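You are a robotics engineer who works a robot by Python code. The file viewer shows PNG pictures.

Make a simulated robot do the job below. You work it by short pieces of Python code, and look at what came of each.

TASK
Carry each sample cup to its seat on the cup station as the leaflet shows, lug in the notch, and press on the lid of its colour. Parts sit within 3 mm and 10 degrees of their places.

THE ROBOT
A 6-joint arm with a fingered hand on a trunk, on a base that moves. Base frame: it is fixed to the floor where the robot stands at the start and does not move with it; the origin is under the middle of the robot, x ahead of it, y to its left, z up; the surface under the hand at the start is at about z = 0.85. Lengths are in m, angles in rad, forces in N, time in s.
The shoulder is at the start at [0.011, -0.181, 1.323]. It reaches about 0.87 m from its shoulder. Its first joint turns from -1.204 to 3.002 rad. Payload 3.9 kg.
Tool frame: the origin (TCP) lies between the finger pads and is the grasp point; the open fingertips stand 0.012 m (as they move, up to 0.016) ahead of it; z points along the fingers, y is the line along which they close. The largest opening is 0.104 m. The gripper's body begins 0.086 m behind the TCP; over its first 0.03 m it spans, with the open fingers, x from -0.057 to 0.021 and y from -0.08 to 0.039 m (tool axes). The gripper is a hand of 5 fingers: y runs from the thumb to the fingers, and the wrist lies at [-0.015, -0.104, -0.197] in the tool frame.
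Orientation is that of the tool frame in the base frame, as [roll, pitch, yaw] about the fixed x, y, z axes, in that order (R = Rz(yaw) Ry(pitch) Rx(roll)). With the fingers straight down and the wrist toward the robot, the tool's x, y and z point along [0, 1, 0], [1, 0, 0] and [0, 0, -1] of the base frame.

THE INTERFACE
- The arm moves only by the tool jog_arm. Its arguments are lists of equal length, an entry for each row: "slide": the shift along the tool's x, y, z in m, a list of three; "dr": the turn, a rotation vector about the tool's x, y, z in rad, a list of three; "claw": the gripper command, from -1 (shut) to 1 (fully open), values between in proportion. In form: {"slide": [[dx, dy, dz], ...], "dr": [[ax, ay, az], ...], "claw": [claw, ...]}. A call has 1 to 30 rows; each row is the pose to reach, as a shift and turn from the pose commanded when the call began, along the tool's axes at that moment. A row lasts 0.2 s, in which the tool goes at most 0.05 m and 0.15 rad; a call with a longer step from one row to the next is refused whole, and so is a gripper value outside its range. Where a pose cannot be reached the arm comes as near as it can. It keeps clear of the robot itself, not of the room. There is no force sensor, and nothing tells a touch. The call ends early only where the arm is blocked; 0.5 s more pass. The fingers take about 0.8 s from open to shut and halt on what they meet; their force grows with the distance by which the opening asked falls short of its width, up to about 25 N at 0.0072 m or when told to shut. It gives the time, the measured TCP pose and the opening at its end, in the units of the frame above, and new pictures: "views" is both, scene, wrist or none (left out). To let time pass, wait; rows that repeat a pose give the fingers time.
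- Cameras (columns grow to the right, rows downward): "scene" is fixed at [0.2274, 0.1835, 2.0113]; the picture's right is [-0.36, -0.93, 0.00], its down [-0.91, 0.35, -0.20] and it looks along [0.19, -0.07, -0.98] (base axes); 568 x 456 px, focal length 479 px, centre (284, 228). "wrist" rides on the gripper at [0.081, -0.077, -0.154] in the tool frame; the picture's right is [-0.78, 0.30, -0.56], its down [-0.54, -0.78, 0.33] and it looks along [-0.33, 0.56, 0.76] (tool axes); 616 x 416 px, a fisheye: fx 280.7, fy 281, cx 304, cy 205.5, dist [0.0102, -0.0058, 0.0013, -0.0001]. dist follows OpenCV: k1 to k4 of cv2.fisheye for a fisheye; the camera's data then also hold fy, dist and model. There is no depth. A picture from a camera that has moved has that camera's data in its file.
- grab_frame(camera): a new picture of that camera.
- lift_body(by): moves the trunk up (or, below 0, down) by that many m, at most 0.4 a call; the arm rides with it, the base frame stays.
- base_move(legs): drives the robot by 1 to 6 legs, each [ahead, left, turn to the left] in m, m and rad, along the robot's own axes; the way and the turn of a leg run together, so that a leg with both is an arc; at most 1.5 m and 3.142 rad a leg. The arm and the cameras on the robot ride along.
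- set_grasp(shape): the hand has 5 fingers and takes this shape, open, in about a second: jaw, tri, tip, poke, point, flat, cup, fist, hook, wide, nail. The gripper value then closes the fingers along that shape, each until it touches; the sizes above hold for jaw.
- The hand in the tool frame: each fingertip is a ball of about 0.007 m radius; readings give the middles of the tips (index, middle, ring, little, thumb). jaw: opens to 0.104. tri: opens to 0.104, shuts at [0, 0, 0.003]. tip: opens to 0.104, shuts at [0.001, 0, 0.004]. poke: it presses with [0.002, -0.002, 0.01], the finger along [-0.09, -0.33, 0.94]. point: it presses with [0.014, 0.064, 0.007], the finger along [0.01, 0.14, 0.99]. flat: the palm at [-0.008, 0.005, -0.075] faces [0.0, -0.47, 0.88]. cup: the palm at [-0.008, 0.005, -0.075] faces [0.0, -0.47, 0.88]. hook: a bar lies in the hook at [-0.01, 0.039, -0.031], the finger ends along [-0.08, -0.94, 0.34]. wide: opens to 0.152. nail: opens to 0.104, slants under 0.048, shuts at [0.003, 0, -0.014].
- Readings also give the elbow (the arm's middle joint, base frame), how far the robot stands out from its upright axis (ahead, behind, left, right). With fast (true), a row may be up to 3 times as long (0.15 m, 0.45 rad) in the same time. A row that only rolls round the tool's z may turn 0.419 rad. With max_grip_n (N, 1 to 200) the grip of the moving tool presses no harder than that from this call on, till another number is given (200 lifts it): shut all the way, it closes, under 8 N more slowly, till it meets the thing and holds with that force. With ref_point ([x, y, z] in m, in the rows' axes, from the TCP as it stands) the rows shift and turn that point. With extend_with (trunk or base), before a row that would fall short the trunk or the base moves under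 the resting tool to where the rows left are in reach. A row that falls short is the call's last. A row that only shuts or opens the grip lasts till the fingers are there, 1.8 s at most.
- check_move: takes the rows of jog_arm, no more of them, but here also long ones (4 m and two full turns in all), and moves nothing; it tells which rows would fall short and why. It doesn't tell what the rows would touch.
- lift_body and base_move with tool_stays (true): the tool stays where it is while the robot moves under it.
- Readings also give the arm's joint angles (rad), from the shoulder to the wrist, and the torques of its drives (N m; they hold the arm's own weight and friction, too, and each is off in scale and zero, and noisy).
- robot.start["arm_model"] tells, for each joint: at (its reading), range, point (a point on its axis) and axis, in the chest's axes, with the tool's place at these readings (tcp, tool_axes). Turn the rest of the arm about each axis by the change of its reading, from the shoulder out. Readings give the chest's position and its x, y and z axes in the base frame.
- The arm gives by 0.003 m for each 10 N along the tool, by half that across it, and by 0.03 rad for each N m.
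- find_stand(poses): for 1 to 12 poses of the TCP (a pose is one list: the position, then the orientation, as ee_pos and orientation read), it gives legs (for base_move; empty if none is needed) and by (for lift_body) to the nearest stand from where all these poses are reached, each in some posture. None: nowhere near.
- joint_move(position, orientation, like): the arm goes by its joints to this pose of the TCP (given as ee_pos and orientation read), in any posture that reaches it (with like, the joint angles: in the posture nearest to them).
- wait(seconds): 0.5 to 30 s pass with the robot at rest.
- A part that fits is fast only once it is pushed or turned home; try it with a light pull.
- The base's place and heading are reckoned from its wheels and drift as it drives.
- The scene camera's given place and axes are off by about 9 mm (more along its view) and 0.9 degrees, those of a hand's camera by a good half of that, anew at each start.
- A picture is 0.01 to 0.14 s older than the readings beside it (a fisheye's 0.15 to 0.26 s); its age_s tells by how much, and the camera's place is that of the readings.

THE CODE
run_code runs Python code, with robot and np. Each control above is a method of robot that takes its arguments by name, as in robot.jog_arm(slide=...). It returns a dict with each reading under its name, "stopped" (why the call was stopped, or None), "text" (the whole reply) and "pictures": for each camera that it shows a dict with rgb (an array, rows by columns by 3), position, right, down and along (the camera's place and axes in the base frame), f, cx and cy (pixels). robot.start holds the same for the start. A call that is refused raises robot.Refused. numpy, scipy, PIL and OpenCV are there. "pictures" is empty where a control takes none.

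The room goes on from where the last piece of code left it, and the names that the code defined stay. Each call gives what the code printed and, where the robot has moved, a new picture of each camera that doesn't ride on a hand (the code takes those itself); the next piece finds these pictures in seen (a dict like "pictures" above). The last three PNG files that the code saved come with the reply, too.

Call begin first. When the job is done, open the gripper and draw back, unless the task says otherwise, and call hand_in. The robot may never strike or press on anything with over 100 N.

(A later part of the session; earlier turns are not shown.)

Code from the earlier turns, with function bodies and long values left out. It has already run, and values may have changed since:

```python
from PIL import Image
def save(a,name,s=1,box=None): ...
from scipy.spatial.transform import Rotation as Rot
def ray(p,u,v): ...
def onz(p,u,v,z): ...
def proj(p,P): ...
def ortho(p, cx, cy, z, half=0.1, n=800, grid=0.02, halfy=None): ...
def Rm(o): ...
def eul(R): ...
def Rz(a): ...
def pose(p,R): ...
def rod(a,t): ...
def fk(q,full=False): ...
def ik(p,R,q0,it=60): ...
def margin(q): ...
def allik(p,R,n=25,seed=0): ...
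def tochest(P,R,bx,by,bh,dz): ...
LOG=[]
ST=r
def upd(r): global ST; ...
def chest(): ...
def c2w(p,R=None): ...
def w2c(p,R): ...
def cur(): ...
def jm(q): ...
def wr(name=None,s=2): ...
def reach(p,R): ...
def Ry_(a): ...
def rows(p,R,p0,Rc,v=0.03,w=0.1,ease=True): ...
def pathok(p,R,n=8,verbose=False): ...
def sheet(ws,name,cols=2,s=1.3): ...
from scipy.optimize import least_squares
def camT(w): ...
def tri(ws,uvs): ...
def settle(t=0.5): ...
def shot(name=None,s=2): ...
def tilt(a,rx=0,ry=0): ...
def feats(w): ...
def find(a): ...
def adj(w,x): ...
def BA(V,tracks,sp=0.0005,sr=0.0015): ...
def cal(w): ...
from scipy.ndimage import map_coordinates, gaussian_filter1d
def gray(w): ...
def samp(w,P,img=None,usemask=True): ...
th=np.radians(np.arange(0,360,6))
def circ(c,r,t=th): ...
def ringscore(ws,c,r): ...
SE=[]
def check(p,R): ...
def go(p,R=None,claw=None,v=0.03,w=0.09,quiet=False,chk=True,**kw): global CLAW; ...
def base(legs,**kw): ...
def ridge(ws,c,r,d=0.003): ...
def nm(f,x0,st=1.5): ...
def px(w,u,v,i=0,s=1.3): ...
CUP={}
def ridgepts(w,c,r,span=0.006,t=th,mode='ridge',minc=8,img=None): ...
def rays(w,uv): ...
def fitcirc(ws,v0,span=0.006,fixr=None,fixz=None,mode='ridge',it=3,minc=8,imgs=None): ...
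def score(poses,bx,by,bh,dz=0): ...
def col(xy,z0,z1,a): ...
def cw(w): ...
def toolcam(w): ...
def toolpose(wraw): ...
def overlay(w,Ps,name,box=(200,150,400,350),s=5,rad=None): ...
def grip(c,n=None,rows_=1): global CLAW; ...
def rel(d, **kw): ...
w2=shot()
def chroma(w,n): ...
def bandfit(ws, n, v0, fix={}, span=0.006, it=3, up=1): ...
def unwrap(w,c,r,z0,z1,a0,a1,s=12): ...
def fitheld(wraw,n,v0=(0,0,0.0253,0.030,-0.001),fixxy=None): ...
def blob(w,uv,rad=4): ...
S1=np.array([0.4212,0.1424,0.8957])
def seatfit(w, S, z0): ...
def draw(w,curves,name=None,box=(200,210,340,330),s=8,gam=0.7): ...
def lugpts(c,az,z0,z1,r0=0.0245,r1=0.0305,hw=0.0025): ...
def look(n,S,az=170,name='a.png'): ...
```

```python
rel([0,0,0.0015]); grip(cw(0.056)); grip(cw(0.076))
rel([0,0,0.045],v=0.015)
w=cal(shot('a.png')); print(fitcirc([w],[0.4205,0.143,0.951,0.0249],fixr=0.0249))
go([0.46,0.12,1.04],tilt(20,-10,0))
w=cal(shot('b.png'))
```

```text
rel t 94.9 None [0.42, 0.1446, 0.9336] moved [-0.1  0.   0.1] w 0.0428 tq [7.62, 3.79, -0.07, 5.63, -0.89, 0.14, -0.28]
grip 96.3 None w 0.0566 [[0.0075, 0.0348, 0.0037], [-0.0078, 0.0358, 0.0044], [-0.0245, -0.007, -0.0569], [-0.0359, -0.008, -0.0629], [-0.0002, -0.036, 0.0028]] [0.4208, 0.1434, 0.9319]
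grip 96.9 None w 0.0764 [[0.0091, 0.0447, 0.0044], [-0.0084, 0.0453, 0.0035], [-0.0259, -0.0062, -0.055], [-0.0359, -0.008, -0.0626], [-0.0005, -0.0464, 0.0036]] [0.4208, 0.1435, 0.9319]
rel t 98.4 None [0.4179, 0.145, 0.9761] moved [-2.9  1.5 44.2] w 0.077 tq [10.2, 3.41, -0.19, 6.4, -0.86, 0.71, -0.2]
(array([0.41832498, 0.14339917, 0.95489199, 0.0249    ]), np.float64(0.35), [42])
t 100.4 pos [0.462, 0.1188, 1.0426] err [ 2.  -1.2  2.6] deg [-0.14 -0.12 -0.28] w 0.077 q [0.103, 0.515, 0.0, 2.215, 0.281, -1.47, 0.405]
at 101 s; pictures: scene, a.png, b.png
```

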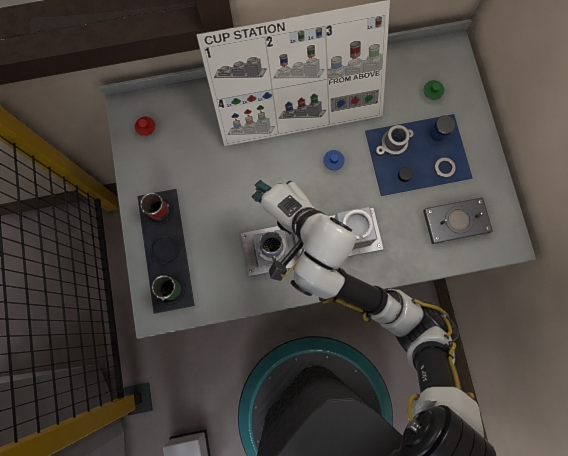

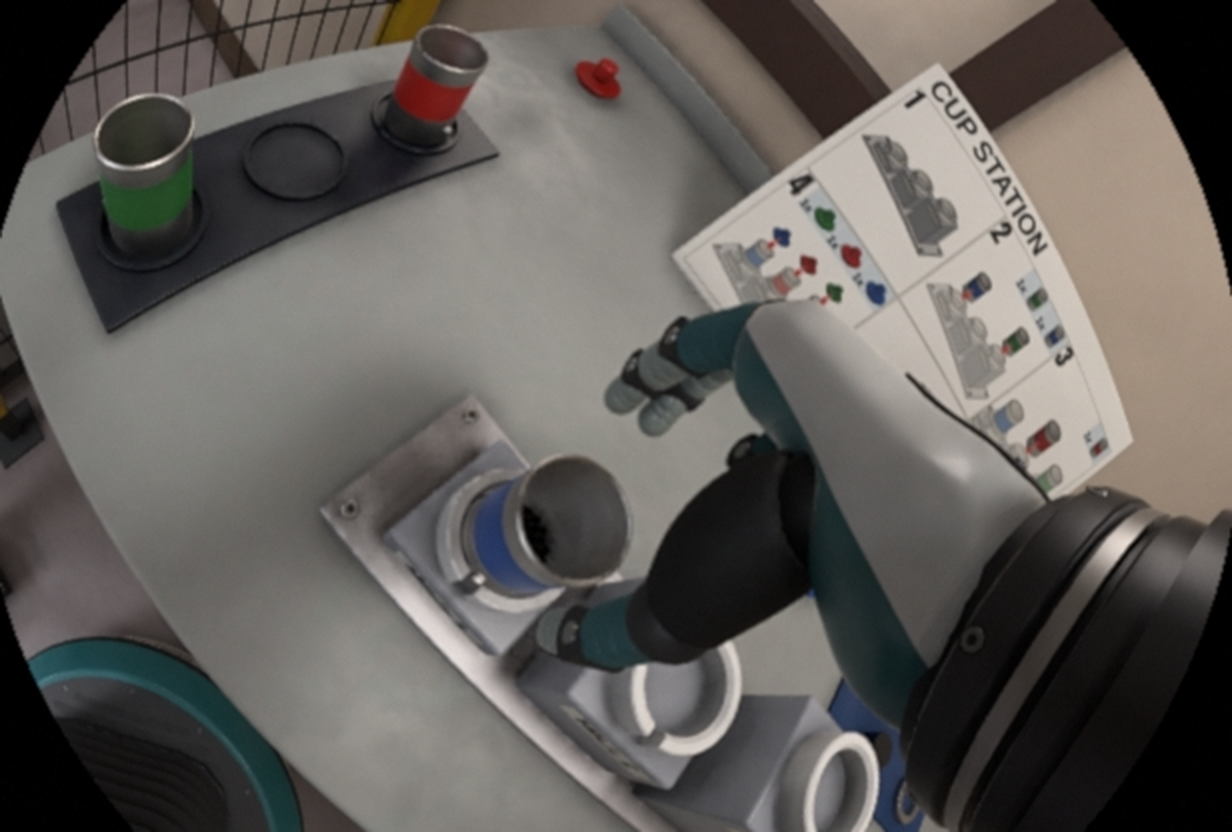

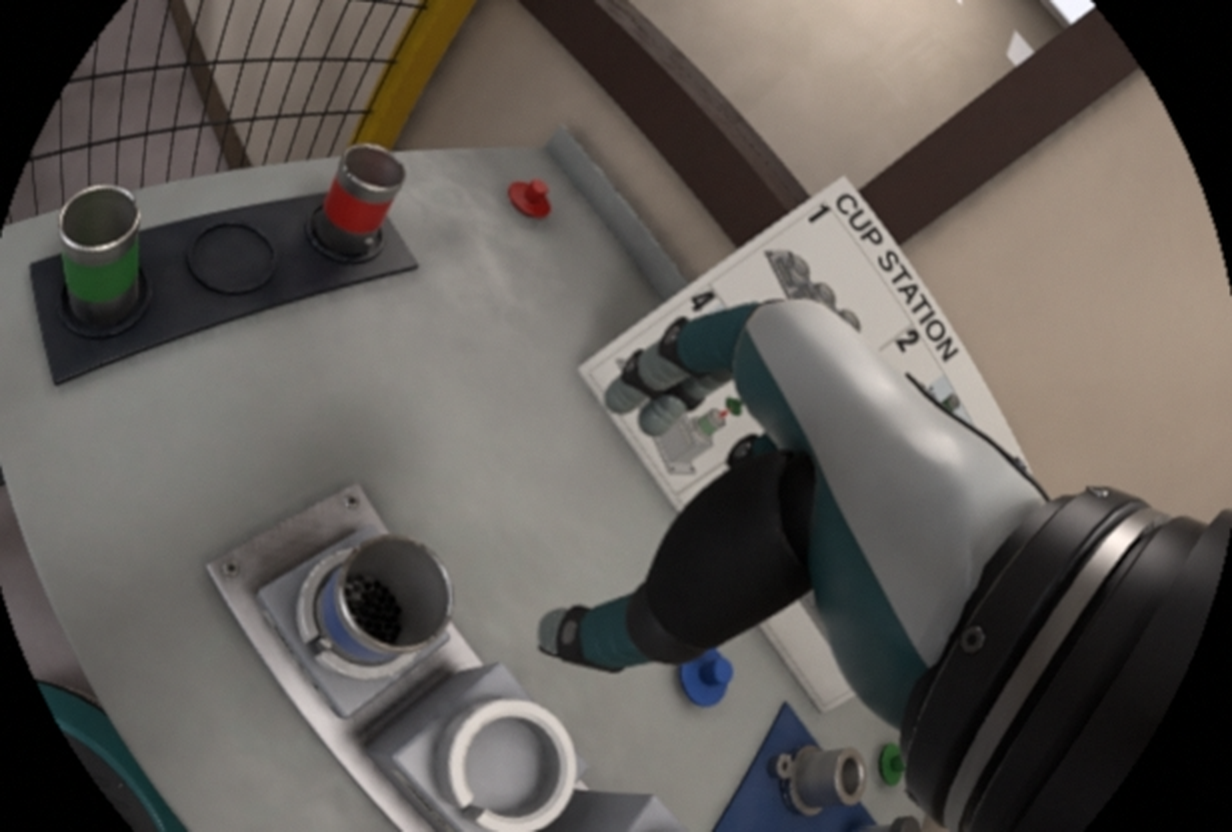

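```python
for h in (60,64,68,72): print(h,score(col(CUP['g'],0.905,1.05,22),-0.1,0.2,h)[0])
go([0.45,0.10,1.04],Ry_(0))
h=ST['robot x, y, heading'][2]
base([[0,0,np.radians(67)-h]])
go([*CUP['g'][:2],0.975],Ry_(22))
w=cal(shot('a.png')); G1=w
print(fitcirc([w],CUP['g'],fixr=0.0249),fitcirc([w],CUP['g'],fixz=0.9265))
```

```text
60 0.12085037322149117
64 0.10645800750154799
68 0.15236018633244774
72 -1
t 103.0 pos [0.4483, 0.101, 1.0385] err [-1.7  1.  -1.5] deg [ 0.29 -0.26  0.07] w 0.077 q [0.239, 0.344, 0.0, 2.15, 0.04, -1.806, 0.524]
base [-0.0977, 0.1965, 1.173] None [0.3865, 0.4706, 1.0391] [0.506, 0.32, 0.284, 0.408]
t 107.3 pos [0.4163, 0.4084, 0.9731] err [-1.   1.2 -1.9] deg [ 0.34  0.23 -0.04] w 0.077 q [-0.016, 0.494, 0.0, 2.124, 0.002, -1.667, 0.909]
(array([0.41789481, 0.40836634, 0.92690571, 0.0249    ]), np.float64(0.18), [59]) (array([0.41810585, 0.40827082, 0.9265    , 0.02494475]), np.float64(0.17), [59])
at 108 s; pictures: scene, a.png
```

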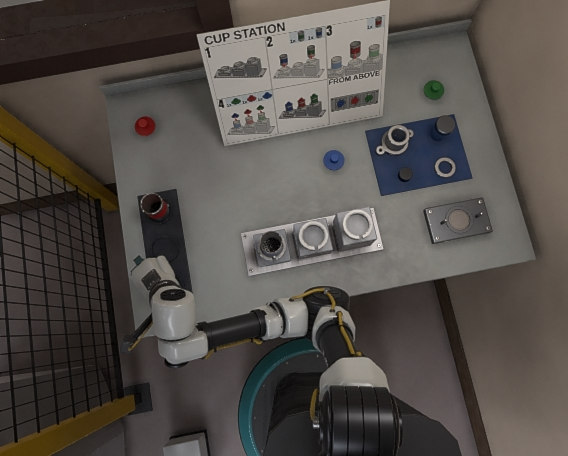

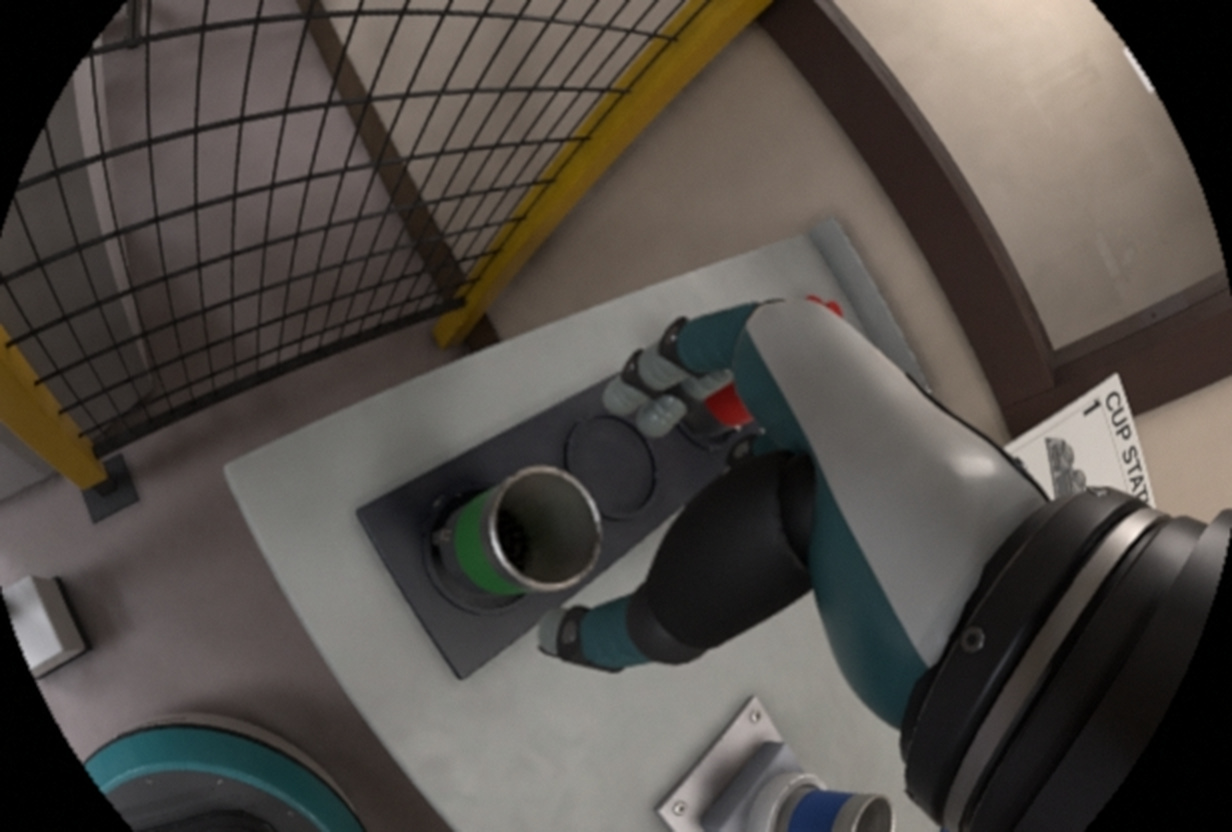

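```python
cg=np.array([0.418,0.4083])
Image.fromarray(ortho(G1,*cg,0.875,0.05,800,0.01)).save('b.png')
go([*cg,0.94],Ry_(22),v=0.015); settle(); print(ST['ee_pos'])
go([*cg,0.911],Ry_(22),v=0.012)
w=shot(); print(toolpose(w)[0].round(4),fitheld(w,'g'))
_=draw(cal(w),[],'a.png')
```

```text
t 109.3 pos [0.4175, 0.4087, 0.9417] err [-0.5  0.4  1.7] deg [ 0.   -0.16  0.07] w 0.077 q [-0.051, 0.443, 0.0, 2.054, -0.058, -1.566, 0.897]
[0.4174, 0.4086, 0.9417]
t 111.0 pos [0.4197, 0.4071, 0.9102] err [ 1.7 -1.2 -0.8] deg [-0.44  0.17 -0.05] w 0.077 q [-0.072, 0.408, 0.0, 1.976, -0.089, -1.477, 0.894]
[0.4191 0.4076 0.9105] (array([ 0.00283344, -0.00257305,  0.02529983,  0.02578567, -0.00587805]), np.float64(0.15), array([11, 40, 39]))
at 112 s; pictures: scene, b.png, a.png
```

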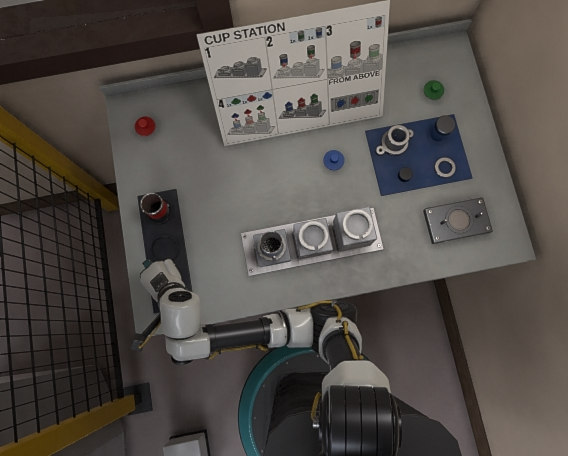

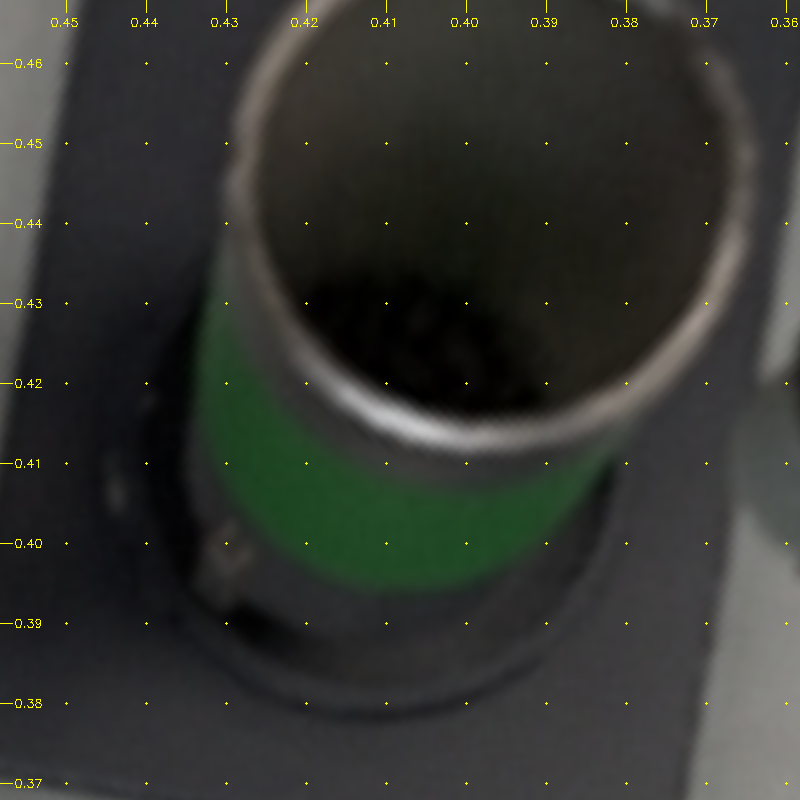

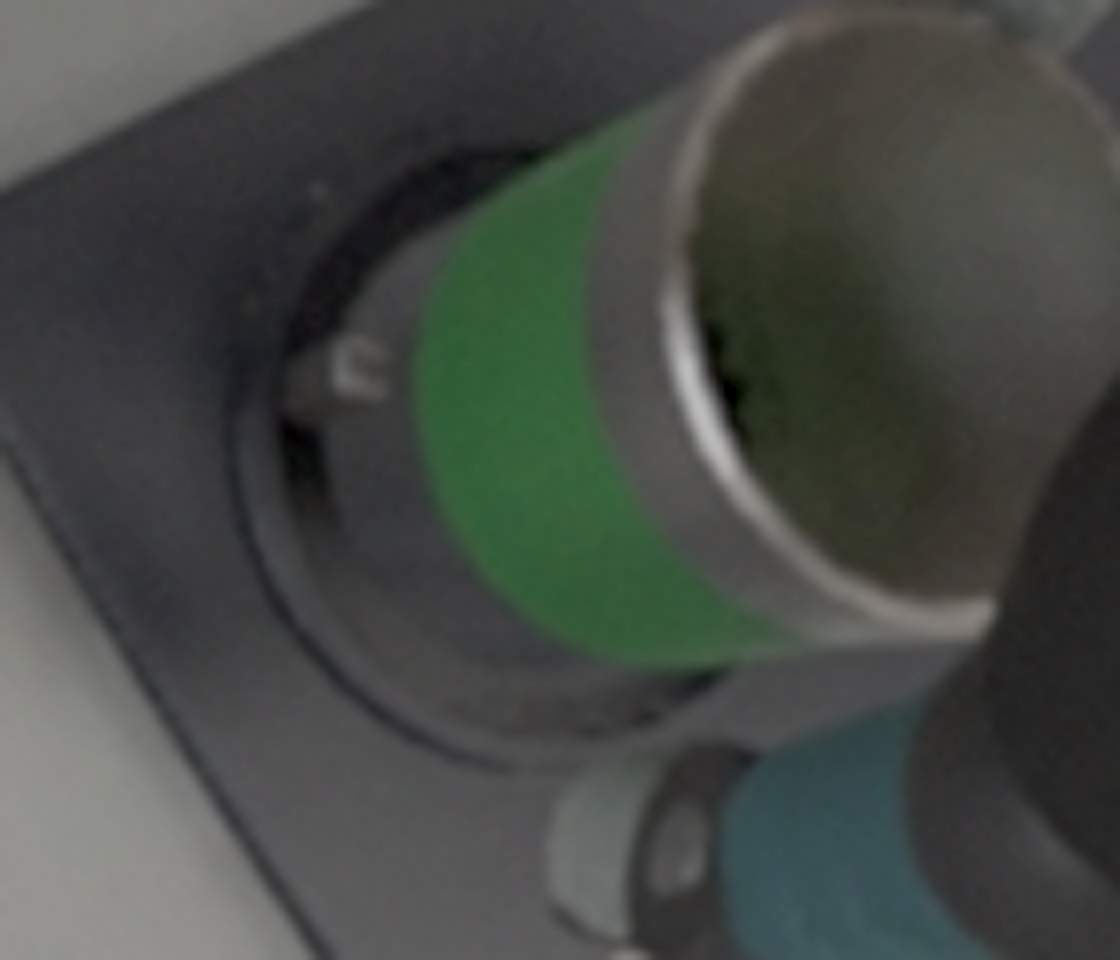

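```python
rel([-0.0014,0.001,0])
grip(cw(0.06)); grip(-1,14); settle()
rel([0,0,0.04])
w=shot(); print(fitheld(w,'g'),ST['fingertips'])
wt=toolcam(w); v=fitheld(w,'g')[0]
uv=blob(wt,blob(wt,(200+385/8,210+370/8))); print(uv)
for z in (0.034,0.036): Q=onz(wt,*uv,z)-[-0.0005,0,0]; print(Q.round(4),np.hypot(*Q[:2]),np.degrees(np.arctan2(Q[1],Q[0])))
_=draw(wt,[(lugpts([-0.0005,0],-19.5,0.055,0.035),(255,0,255))],'a.png')
for h in (0,5,10,15,20): print(h,score(col(SE[2],1.0,1.09,60),-0.1,0.2,h))
```

```text
rel t 112.1 None [0.4158, 0.4083, 0.9102] moved [-3.9  1.2 -0.1] w 0.077 tq [7.9, 6.67, -0.12, 6.2, -1.25, 0.52, -0.16]
grip 113.4 None w 0.0598 [[0.0072, 0.0369, 0.0046], [-0.0088, 0.0372, 0.0036], [-0.0259, -0.0062, -0.055], [-0.0364, -0.0085, -0.0605], [-0.0003, -0.0363, 0.0036]] [0.4169, 0.4077, 0.9095]
grip 115.0 None w 0.0442 [[0.0095, 0.029, 0.0032], [-0.0091, 0.0275, 0.0042], [-0.0248, -0.0068, -0.0609], [-0.0362, -0.0083, -0.0666], [0.0, -0.03, 0.0021]] [0.4168, 0.4078, 0.9091]
rel t 117.4 None [0.417, 0.4083, 0.9498] moved [ 0.2  0.5 40.7] w 0.0438 tq [9.04, 7.41, 0.02, 7.16, -1.48, 0.68, -0.17]
(array([ 0.00204074, -0.00161203,  0.02529986,  0.02460731, -0.00706043]), np.float64(0.16), array([ 6, 35, 31])) [[0.0095, 0.029, 0.0032], [-0.0091, 0.0275, 0.0042], [-0.0247, -0.0046, -0.0658], [-0.0369, -0.0061, -0.0714], [0.0, -0.03, 0.0021]]
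[245.17467249 254.29257642]
[ 0.0294 -0.0102  0.034 ] 0.03111670629977604 -19.113818223850664
[ 0.0288 -0.0094  0.036 ] 0.030348581955397722 -18.129196829766652
0 (np.float64(0.09969490184278018), [array([ 0.41559731,  0.42080179,  0.        ,  1.82285353,  0.99674225,
       -1.75822907, -0.70354464]), array([ 0.56738329,  0.47774737,  0.        ,  1.90606571,  1.11596713,
       -1.9074351 , -0.52932518])])
5 (np.float64(0.26783719020295216), [array([ 0.29970259,  0.62260423,  0.        ,  1.89838518,  1.13525898,
       -1.61517413, -0.60610718]), array([ 0.4521916 ,  0.71313229,  0.        ,  1.97905611,  1.27199086,
       -1.73929281, -0.43838835])])
10 (np.float64(0.471011653041447), [array([ 0.1367742 ,  0.87670374,  0.        ,  1.96509662,  1.28766813,
       -1.38758468, -0.51515934]), array([ 0.27157006,  1.0323397 ,  0.        ,  2.04225835,  1.4534284 ,
       -1.45250364, -0.36882376])])
15 (-1, None)
20 (-1, None)
at 118 s; pictures: scene, a.png
```

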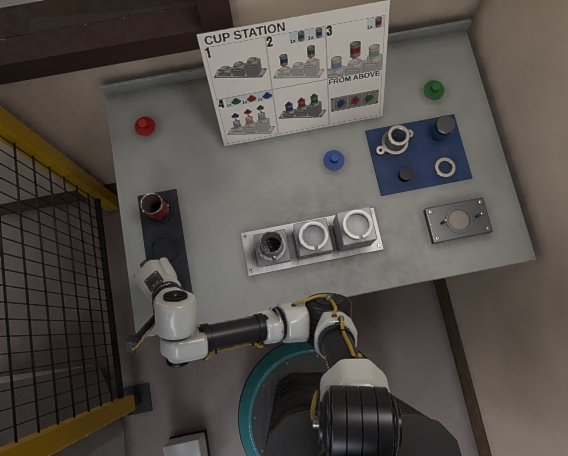

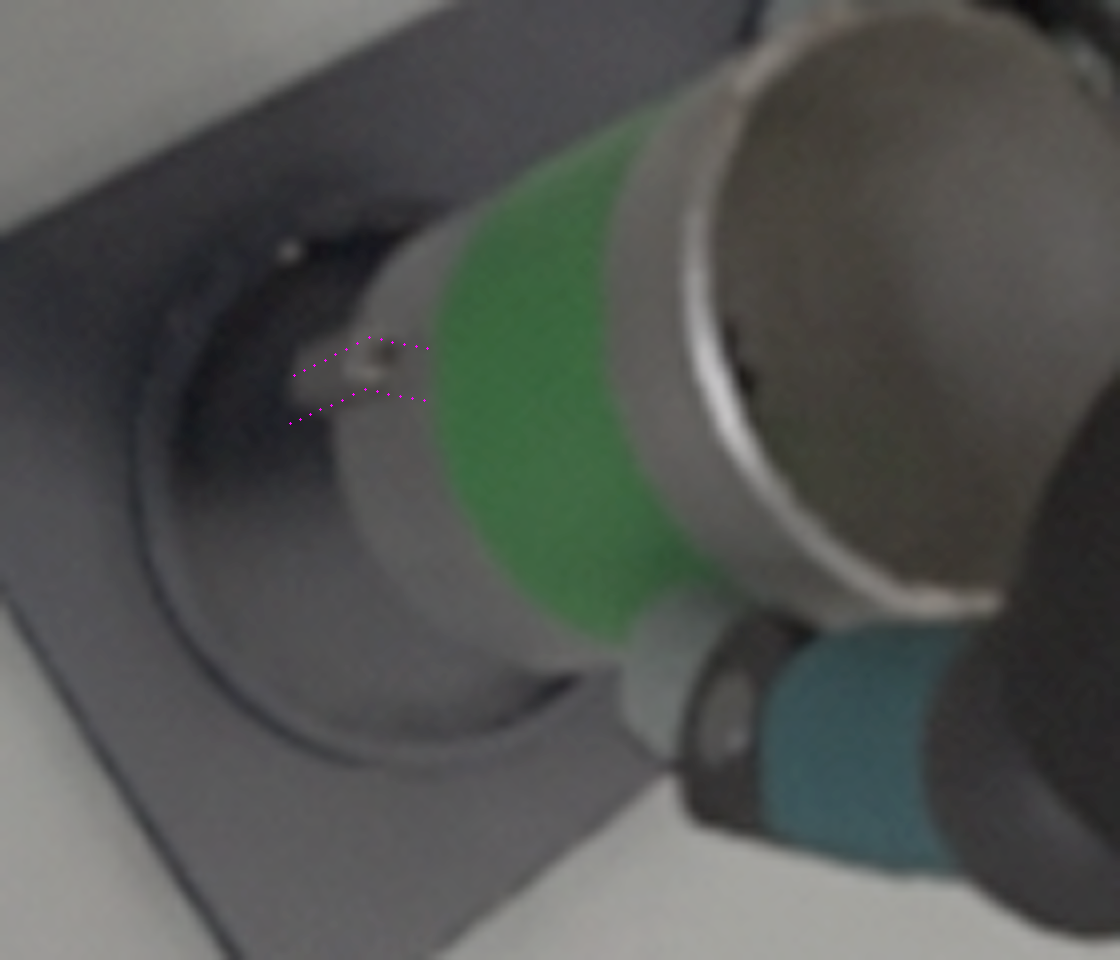

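```python
def cupR(u): return Rot.from_rotvec([u[3],u[4],0]).as_matrix()
def cupcirc(u,h,r,t=th): # tool frame; u: x,y,z of grasp-level point (h=0.052), tilts
    return u[:3]+np.stack([r*np.cos(t),r*np.sin(t),np.full_like(t,0.052-h)],-1)@cupR(u).T
def fitpose(wraw,n,u0=(0,0,0.003,0,0),zprior=None,bottom=True):
    w=toolcam(wraw); u=np.array(u0,float); ch=chroma(w,n); g_=gray(w); o=np.array(w['position'])
    az=np.arctan2(o[1],o[0]); lim=np.arccos(0.025/np.hypot(*o[:2])); ss=np.linspace(-1,1,41)
    for it in range(4):
        E=[]; sp=0.004 if it==0 else 0.003
        def edge(P,img,mode,h,r,minc):
            for a,Pk in zip(samp(w,P,img,False),P):
                uvk=proj(w,Pk[20])
                if uvk[1]>280 and uvk[0]>272: continue   # thumb
                if uvk[0]+uvk[1]*0.6>480: continue
                if mode=='ridge': f=-gaussian_filter1d(a,4,order=2,mode='nearest')*40
                elif mode=='abs': f=np.abs(gaussian_filter1d(a,3,order=1,mode='nearest'))*8
                else: f=mode*gaussian_filter1d(a,3,order=1,mode='nearest')*8
                j=f.argmax()
                if 2<j<38 and f[j]>minc: E.append((ray(w,*proj(w,Pk[j])),h,r))
        t=az+np.linspace(-lim,lim,41)*0.85
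        edge(np.stack([cupcirc(u,0.026+s_*sp*1.5,0.0253,t) for s_ in ss],1),ch,1,0.026,0.0253,10)
        edge(np.stack([cupcirc(u,0.057+s_*sp*1.5,0.0253,t) for s_ in ss],1),ch,-1,0.057,0.0253,10)
        if bottom: edge(np.stack([cupcirc(u,s_*sp*1.5,0.0243,t) for s_ in ss],1),g_,'abs',0,0.0243,6)
        edge(np.stack([cupcirc(u,0.0715,0.0249+s_*sp) for s_ in ss],1),g_,'ridge',0.0715,0.0249,8)
        for sd_ in (1,-1):
            edge(np.array([[cupcirc(u,h,0.0253+s_*sp,np.array([az+sd_*lim]))[0] for s_ in ss] for h in np.linspace(0.03,0.053,10)]),ch,-1,-1,0.0253,10)
        D=np.array([e[0] for e in E]); H=np.array([e[1] for e in E]); Rr=np.array([e[2] for e in E])
        def res(u):
            Rc=cupR(u); O=(o-u[:3])@Rc; Dc=D@Rc; P=O+Dc*((0.052-H-O[2])/Dc[:,2])[:,None]
            e=np.where(H<0,np.abs(O[0]*Dc[:,1]-O[1]*Dc[:,0])/np.hypot(Dc[:,0],Dc[:,1]),np.hypot(P[:,0],P[:,1]))-Rr
            return np.r_[e*1000,[] if zprior is None else [(u[2]-zprior)*1000]*6]
        s=least_squares(res,u,loss='soft_l1',f_scale=0.3,x_scale=[1e-3]*3+[.02]*2); u=s.x
    ax=cupR(u)[:,2]
    print('pose mm',(u[:3]*1000).round(1),'lean(bottom to +x,+y) deg',np.degrees(ax[:2]).round(1),'bottom',((u[:3]+ax*0.052)*1000).round(1),'res',np.median(np.abs(s.fun)).round(2),[int((H==h).sum()) for h in (0,0.026,0.057,0.0715,-1)])
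    return u
iw2=[i for i,w_ in enumerate(LOG) if w_ is w2][0]
for w_ in LOG[iw2-2:iw2+5]: fitpose(w_,'b')
for w_ in LOG[-2:]: u=fitpose(w_,'g')
```

```text
pose mm [ 0.6  0.5 -0.1] lean(bottom to +x,+y) deg [-1.7  0.7] bottom [-0.9  1.1 51.9] res 0.24 [4, 1, 23, 28, 7]
pose mm [-0.3 -0.3  1.5] lean(bottom to +x,+y) deg [0.1 1.1] bottom [-0.3  0.7 53.5] res 0.24 [7, 2, 23, 29, 7]
pose mm [-0.4 -0.8  1.2] lean(bottom to +x,+y) deg [0.1 0.1] bottom [-0.2 -0.7 53.2] res 0.24 [15, 23, 24, 25, 7]
pose mm [ 0.8 -2.  -1. ] lean(bottom to +x,+y) deg [0.7 1. ] bottom [ 1.5 -1.1 51. ] res 0.22 [31, 20, 24, 24, 7]
pose mm [ 0.4 -1.6 -0.4] lean(bottom to +x,+y) deg [-0.5  0.5] bottom [-0.1 -1.2 51.6] res 0.21 [27, 20, 23, 29, 5]
pose mm [ 0.4 -1.6 -0.5] lean(bottom to +x,+y) deg [-0.5  0.3] bottom [-0.  -1.4 51.5] res 0.16 [36, 23, 24, 30, 6]
pose mm [ 0.4 -1.6 -0.4] lean(bottom to +x,+y) deg [-0.5  0.5] bottom [-0.1 -1.1 51.6] res 0.16 [38, 24, 23, 30, 7]
pose mm [ 2.1 -1.8  1.5] lean(bottom to +x,+y) deg [0.5 0.2] bottom [ 2.6 -1.6 53.5] res 0.22 [13, 26, 24, 23, 7]
pose mm [ 0.8 -0.5  1.7] lean(bottom to +x,+y) deg [1.1 0.2] bottom [ 1.8 -0.3 53.7] res 0.2 [19, 26, 25, 26, 7]
at 118 s; pictures: none, as the robot has not moved
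```

```python
go([0.418,0.41,1.0],Ry_(22),v=0.02)
go([0.385,0.47,1.085],Ry_(70),v=0.02,w=0.07)
h=ST['robot x, y, heading'][2]
base([[0,0,np.radians(7)-h]])
w=cal(shot('a.png'))
go([0.425,-0.075,1.085],Ry_(55),v=0.02,w=0.07)
w=cal(shot('b.png'))
S3=np.array([0.3848,-0.0523,0.9671]); print(seatfit(w,S3,S3[2]))
```

```text
t 119.4 pos [0.4171, 0.4094, 1.0003] err [-0.9 -0.6  0.3] deg [-0.06  0.14 -0.04] w 0.0437 q [0.028, 0.525, 0.0, 2.168, 0.035, -1.749, 0.906]
t 123.3 pos [0.3868, 0.4691, 1.0857] err [ 1.8 -0.9  0.7] deg [ 0.12 -0.1  -0.2 ] w 0.0425 q [0.194, 0.836, 0.0, 2.244, 0.749, -1.588, 0.442]
base [-0.0986, 0.1982, 0.132] None [0.38, -0.0867, 1.0853] [0.505, 0.31, 0.284, 0.511]
t 131.5 pos [0.4245, -0.0719, 1.084] err [-0.5  3.1 -1. ] deg [ 0.13  0.12 -0.21] w 0.042 q [0.504, 0.731, 0.0, 1.847, 1.208, -1.696, -0.443]
(array([ 0.38451068, -0.05544788]), np.float64(0.21), 54, 51)
at 132 s; pictures: scene, a.png, b.png
```

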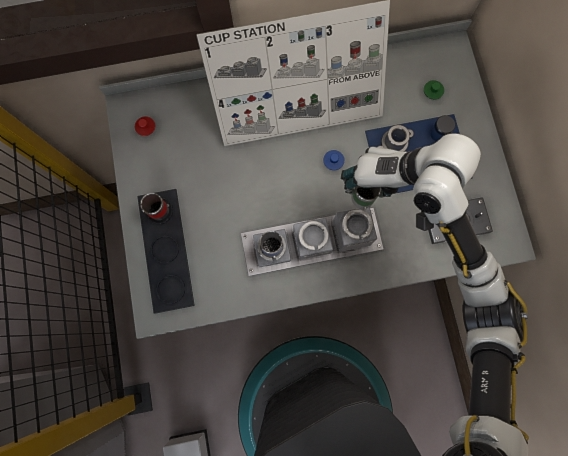

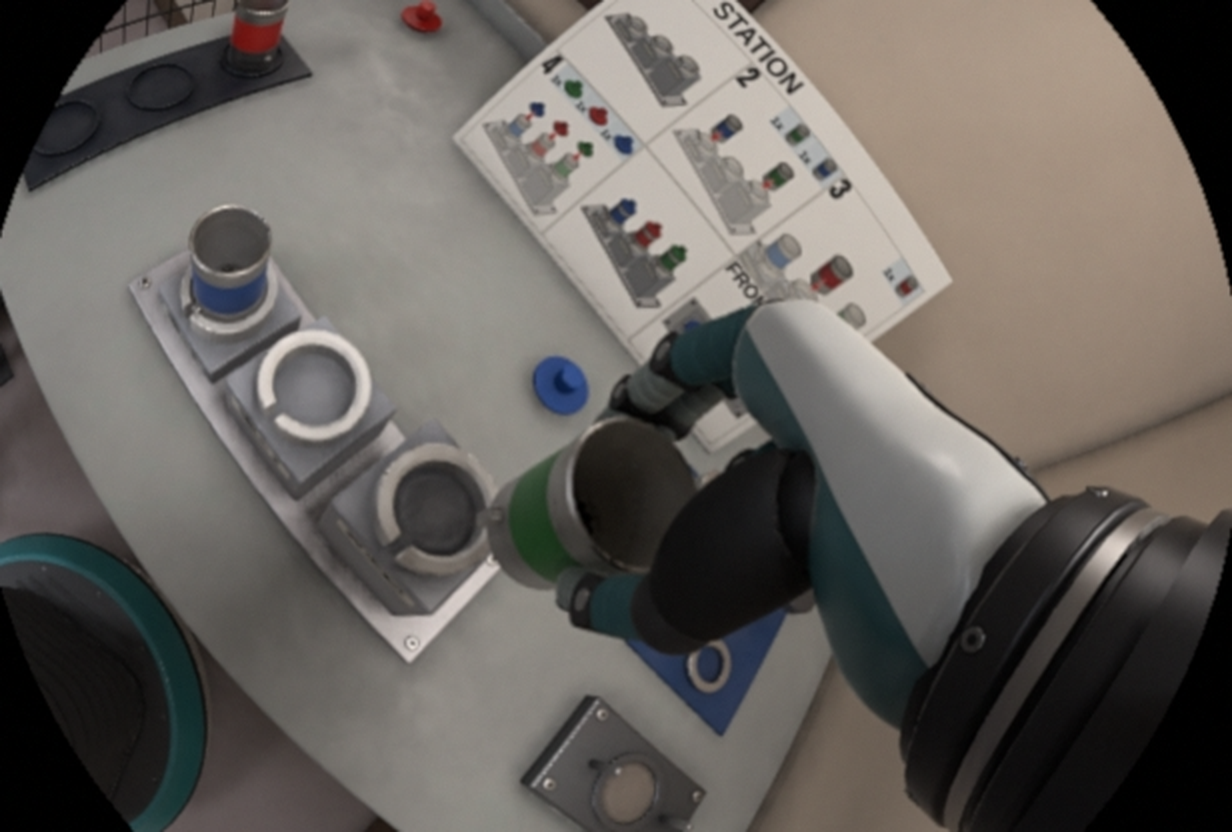

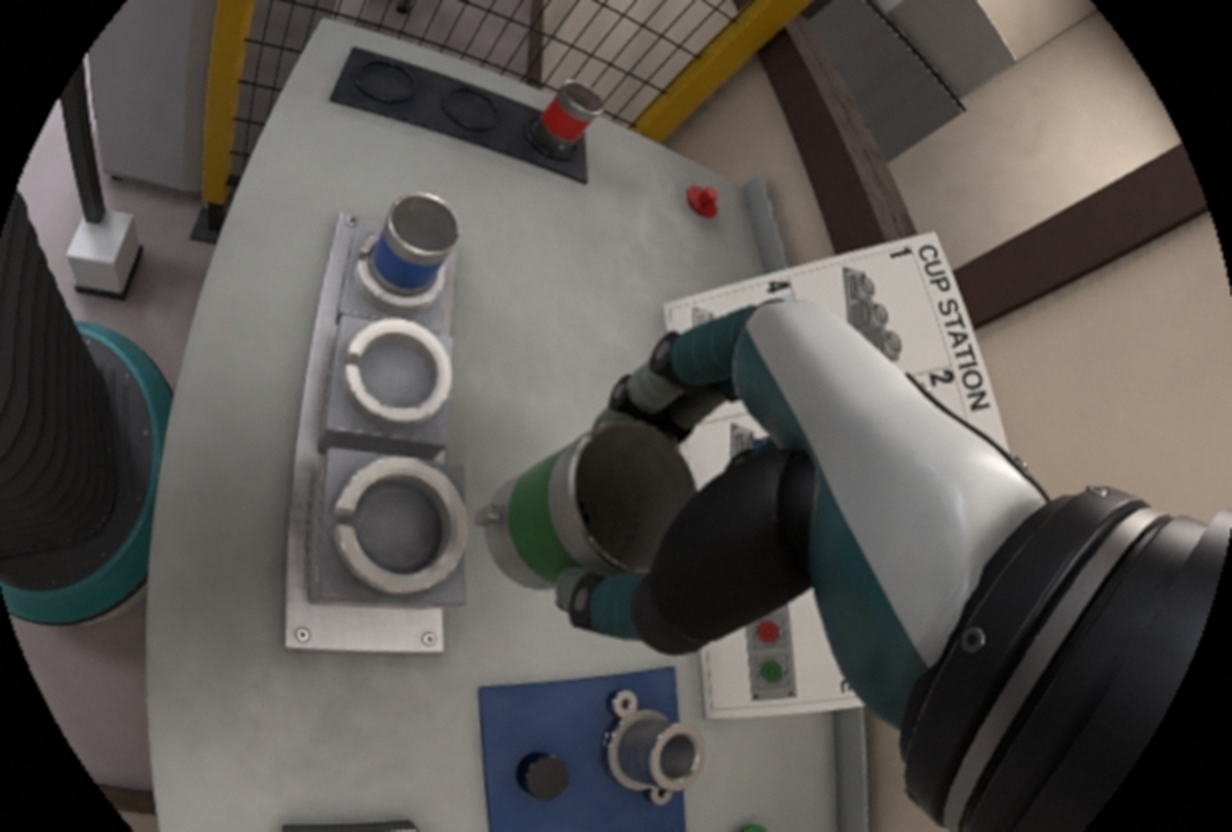

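```python
def notch(w,c,z):
    an=np.radians(np.arange(150,190,0.25)); a=np.mean([samp(w,circ([*c[:2],z-0.0005],r,an),None,False) for r in (0.029,0.030,0.031,0.032)],0)
    d=gaussian_filter1d(a,4,order=1,mode='nearest'); return np.degrees(an[d.argmin()]).round(1),np.degrees(an[d.argmax()]).round(1)
for w_ in LOG[-2:]:
    c=seatfit(cal(w_),S3,S3[2])[0]; print(c,notch(cal(w_),c,S3[2])); u=fitpose(w_,'g')
S3[:2]=c
wt=toolcam(LOG[-1]); cbt=u[:3]+cupR(u)[:,2]*0.052
Image.fromarray(ortho(wt,cbt[0],cbt[1],cbt[2]-0.021,0.04,800,0.01)).save('c.png')
go([*S3[:2],1.05],Ry_(61),v=0.02)
go([*S3[:2],1.031],Ry_(61),v=0.01)
def look(n,S,az=170,name='a.png'):
    wr_=shot(); w=cal(wr_); p,R=toolpose(wr_)
    u=fitpose(wr_,n); c,e2,a,b=seatfit(w,S,S[2]); print('seat',c.round(4),e2,a,b,'notch',notch(w,c,S[2]),'tq',ST['joint torques'])
    Wd=lambda P:p+P@R.T
    cb=Wd(u[:3]+cupR(u)[:,2]*0.052); print('tcp',p.round(4),'cup bottom',cb.round(4),'seat-cup mm',((c-cb[:2])*1000).round(1),'S-cup',((S[:2]-cb[:2])*1000).round(1),'lean',np.degrees(R@cupR(u)[:,2])[:2].round(1))
    i1=draw(w,[],s=6); i2=draw(w,[(circ([*c,S[2]],0.0339),(255,255,0)),(circ([*c,S[2]-0.0016],0.0255),(255,255,0)),(circ(cb,0.0243),(255,0,0)),(Wd(cupcirc(u,0.026,0.0253)),(0,255,255)),(Wd(cupcirc(u,0.0715,0.0249)),(0,255,255)),(lugpts(cb,az,cb[2],cb[2]+0.019),(255,0,255))],s=6)
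    Image.fromarray(np.hstack([i1,i2])).save(name)
    return w,c,cb
w,c,cb=look('g',S3)
```

```text
[ 0.38381524 -0.05366128] (np.float64(162.0), np.float64(174.5))
pose mm [ 2.1 -1.8 -1.2] lean(bottom to +x,+y) deg [-1.9  0.2] bottom [ 0.4 -1.6 50.8] res 0.17 [36, 12, 17, 32, 3]
[ 0.38451068 -0.05544788] (np.float64(161.5), np.float64(176.8))
pose mm [ 1.2 -1.   1. ] lean(bottom to +x,+y) deg [-0.8 -0.5] bottom [ 0.5 -1.5 53. ] res 0.19 [31, 11, 18, 29, 1]
t 133.6 pos [0.3832, -0.0565, 1.0515] err [-1.3 -1.1  1.5] deg [0.21 0.08 0.32] w 0.042 q [0.332, 0.806, 0.0, 1.972, 1.304, -1.597, -0.485]
t 134.9 pos [0.3861, -0.0552, 1.0313] err [1.6 0.2 0.3] deg [-0.29  0.03  0.32] w 0.042 q [0.305, 0.763, 0.0, 1.953, 1.246, -1.59, -0.524]
pose mm [ 0.8 -0.3  2.8] lean(bottom to +x,+y) deg [-0.2 -0.9] bottom [ 0.6 -1.1 54.8] res 0.23 [34, 12, 17, 28, 5]
seat [ 0.3832 -0.0546] 0.76 26 28 notch (np.float64(168.2), np.float64(175.8)) tq [12.6, 9.84, 0.15, 4.5, -0.29, 0.88, -0.12]
tcp [ 0.3859 -0.0556  1.0312] cup bottom [ 0.385  -0.0567  0.9765] seat-cup mm [-1.8  2. ] S-cup [-0.5  1.2] lean [-0.2 -1.3]
at 135 s; pictures: scene, c.png, a.png
```

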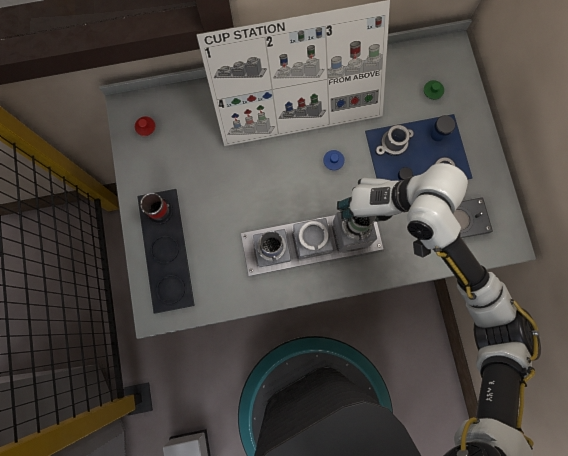

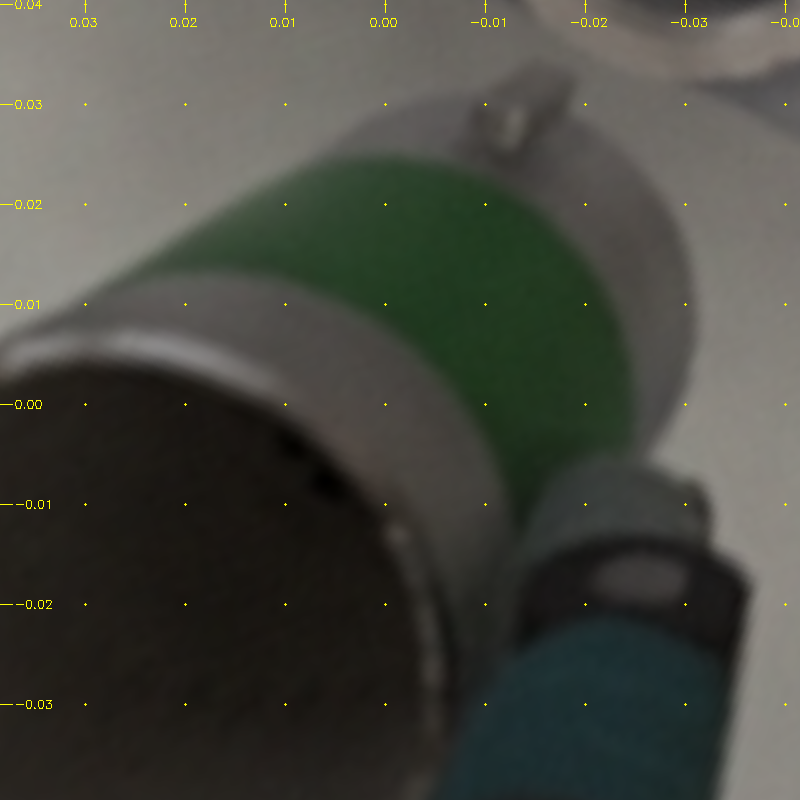

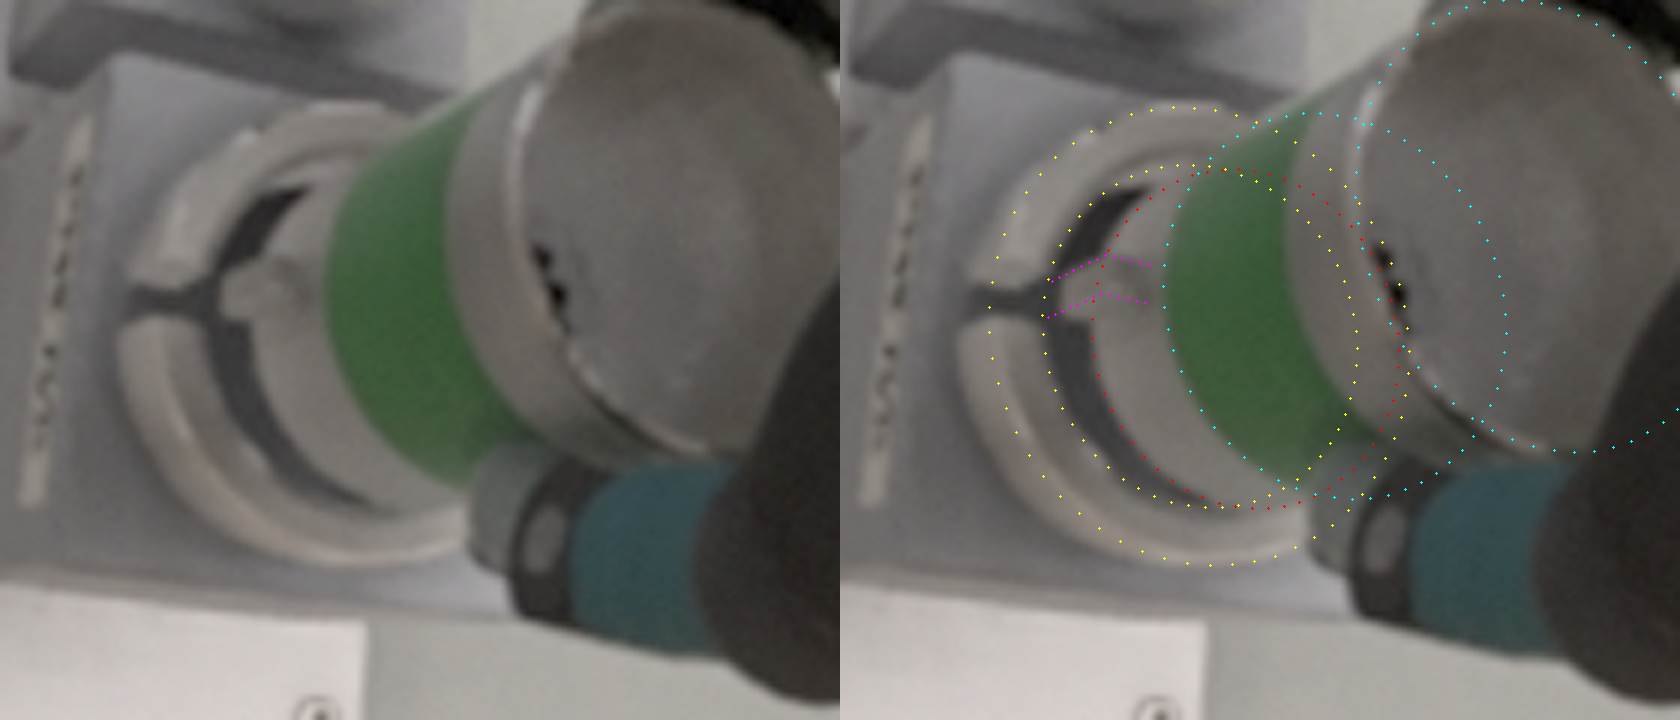

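```python
rel([-0.0008,0.0016,-0.007],dz=-1.0,v=0.005)
w,c,cb=look('g',S3)
```

```text
rel t 136.4 None [0.3853, -0.0536, 1.025] moved [-0.8  1.4 -6.5] w 0.042 tq [13.23, 9.29, 0.0, 4.69, -0.44, 0.79, -0.22]
pose mm [ 1.  -0.6  1.9] lean(bottom to +x,+y) deg [-0.3 -0.8] bottom [ 0.7 -1.4 53.9] res 0.23 [35, 10, 17, 26, 5]
seat [ 0.3828 -0.0542] 1.06 28 25 notch (np.float64(167.2), np.float64(175.5)) tq [13.47, 9.74, -0.33, 4.8, -0.3, 0.84, -0.11]
tcp [ 0.3861 -0.053   1.0249] cup bottom [ 0.3848 -0.0541  0.9711] seat-cup mm [-2.  -0.2] S-cup [-0.3 -1.4] lean [-0.1 -1.1]
at 137 s; pictures: scene, a.png
```

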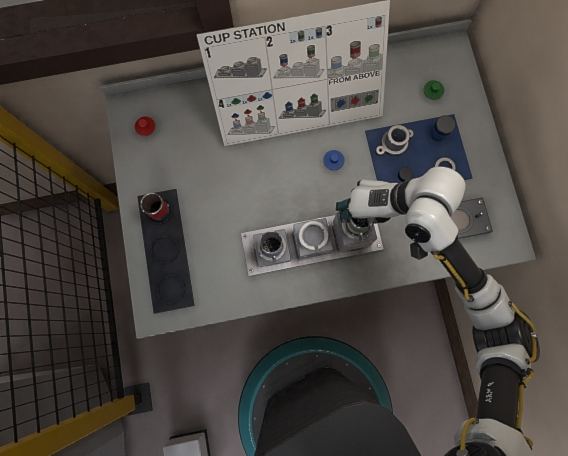

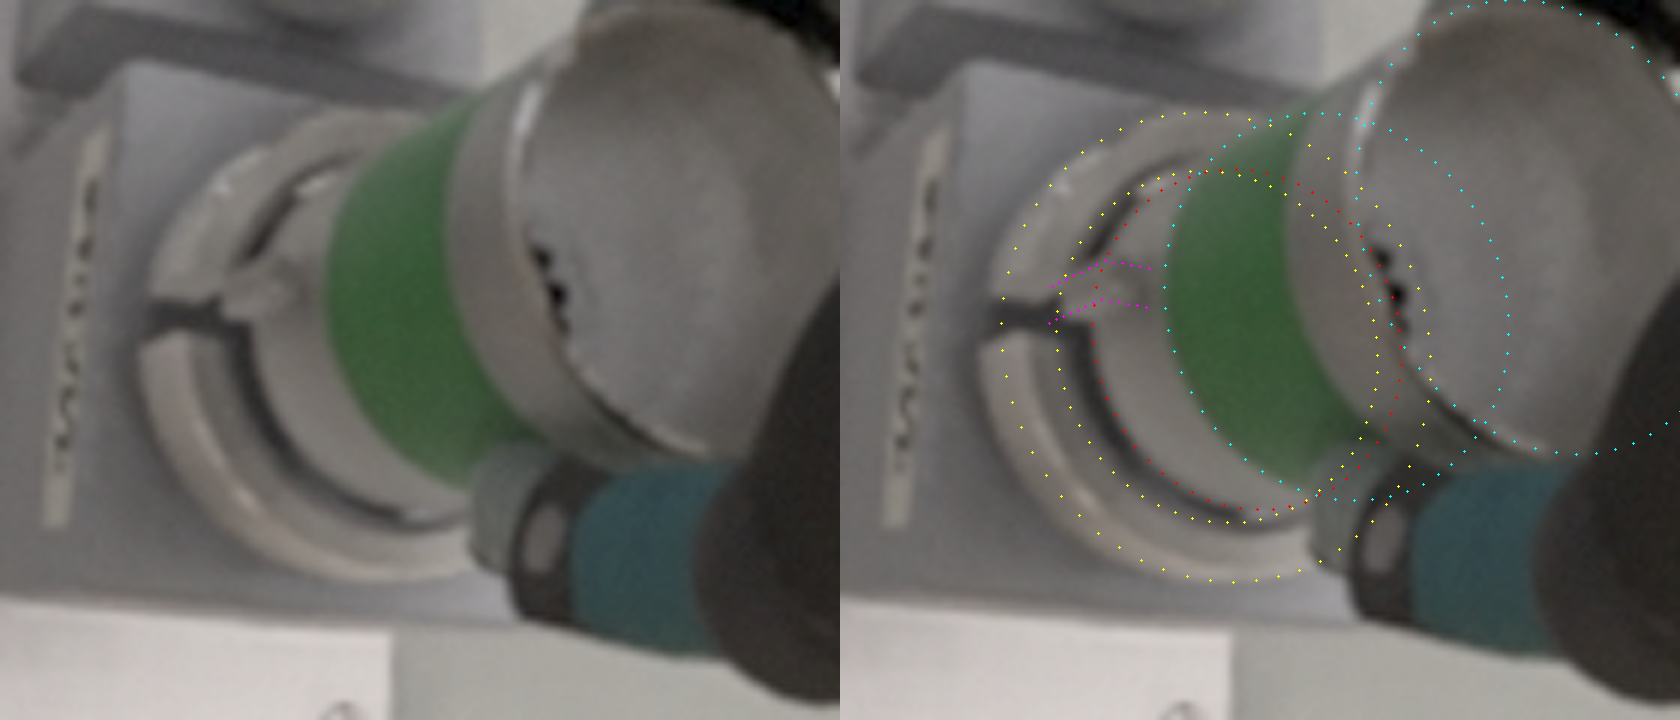

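```python
rel([0,-0.0005,-0.004],dz=0.5,v=0.004)
rel([0,0,-0.003],v=0.004)
rel([0,0,-0.003],v=0.004)
w,c,cb=look('g',S3)
```

```text
rel t 137.9 None [0.3832, -0.0543, 1.0206] moved [-2.4 -0.7 -4.2] w 0.042 tq [11.8, 10.33, -0.5, 5.46, -0.25, 0.95, -0.12]
rel t 138.3 None [0.3844, -0.0534, 1.019] moved [ 1.2  0.9 -1.6] w 0.042 tq [11.96, 9.12, -0.19, 4.89, -0.34, 0.92, -0.2]
rel t 138.9 None [0.3863, -0.054, 1.0137] moved [ 1.9 -0.6 -5.3] w 0.042 tq [11.7, 9.84, 0.03, 5.46, -0.34, 0.98, -0.02]
pose mm [ 1.1 -0.6  1.1] lean(bottom to +x,+y) deg [-0.8  0. ] bottom [ 0.4 -0.6 53.1] res 0.22 [30, 1, 15, 21, 2]
seat [ 0.3814 -0.0551] 0.53 21 18 notch (np.float64(167.0), np.float64(175.3)) tq [12.22, 10.18, 0.16, 5.41, -0.28, 0.89, -0.13]
tcp [ 0.3852 -0.0541  1.0148] cup bottom [ 0.3846 -0.0548  0.9618] seat-cup mm [-3.2 -0.3] S-cup [-0.1 -0.7] lean [ 0.7 -0.7]
at 139 s; pictures: scene, a.png
```

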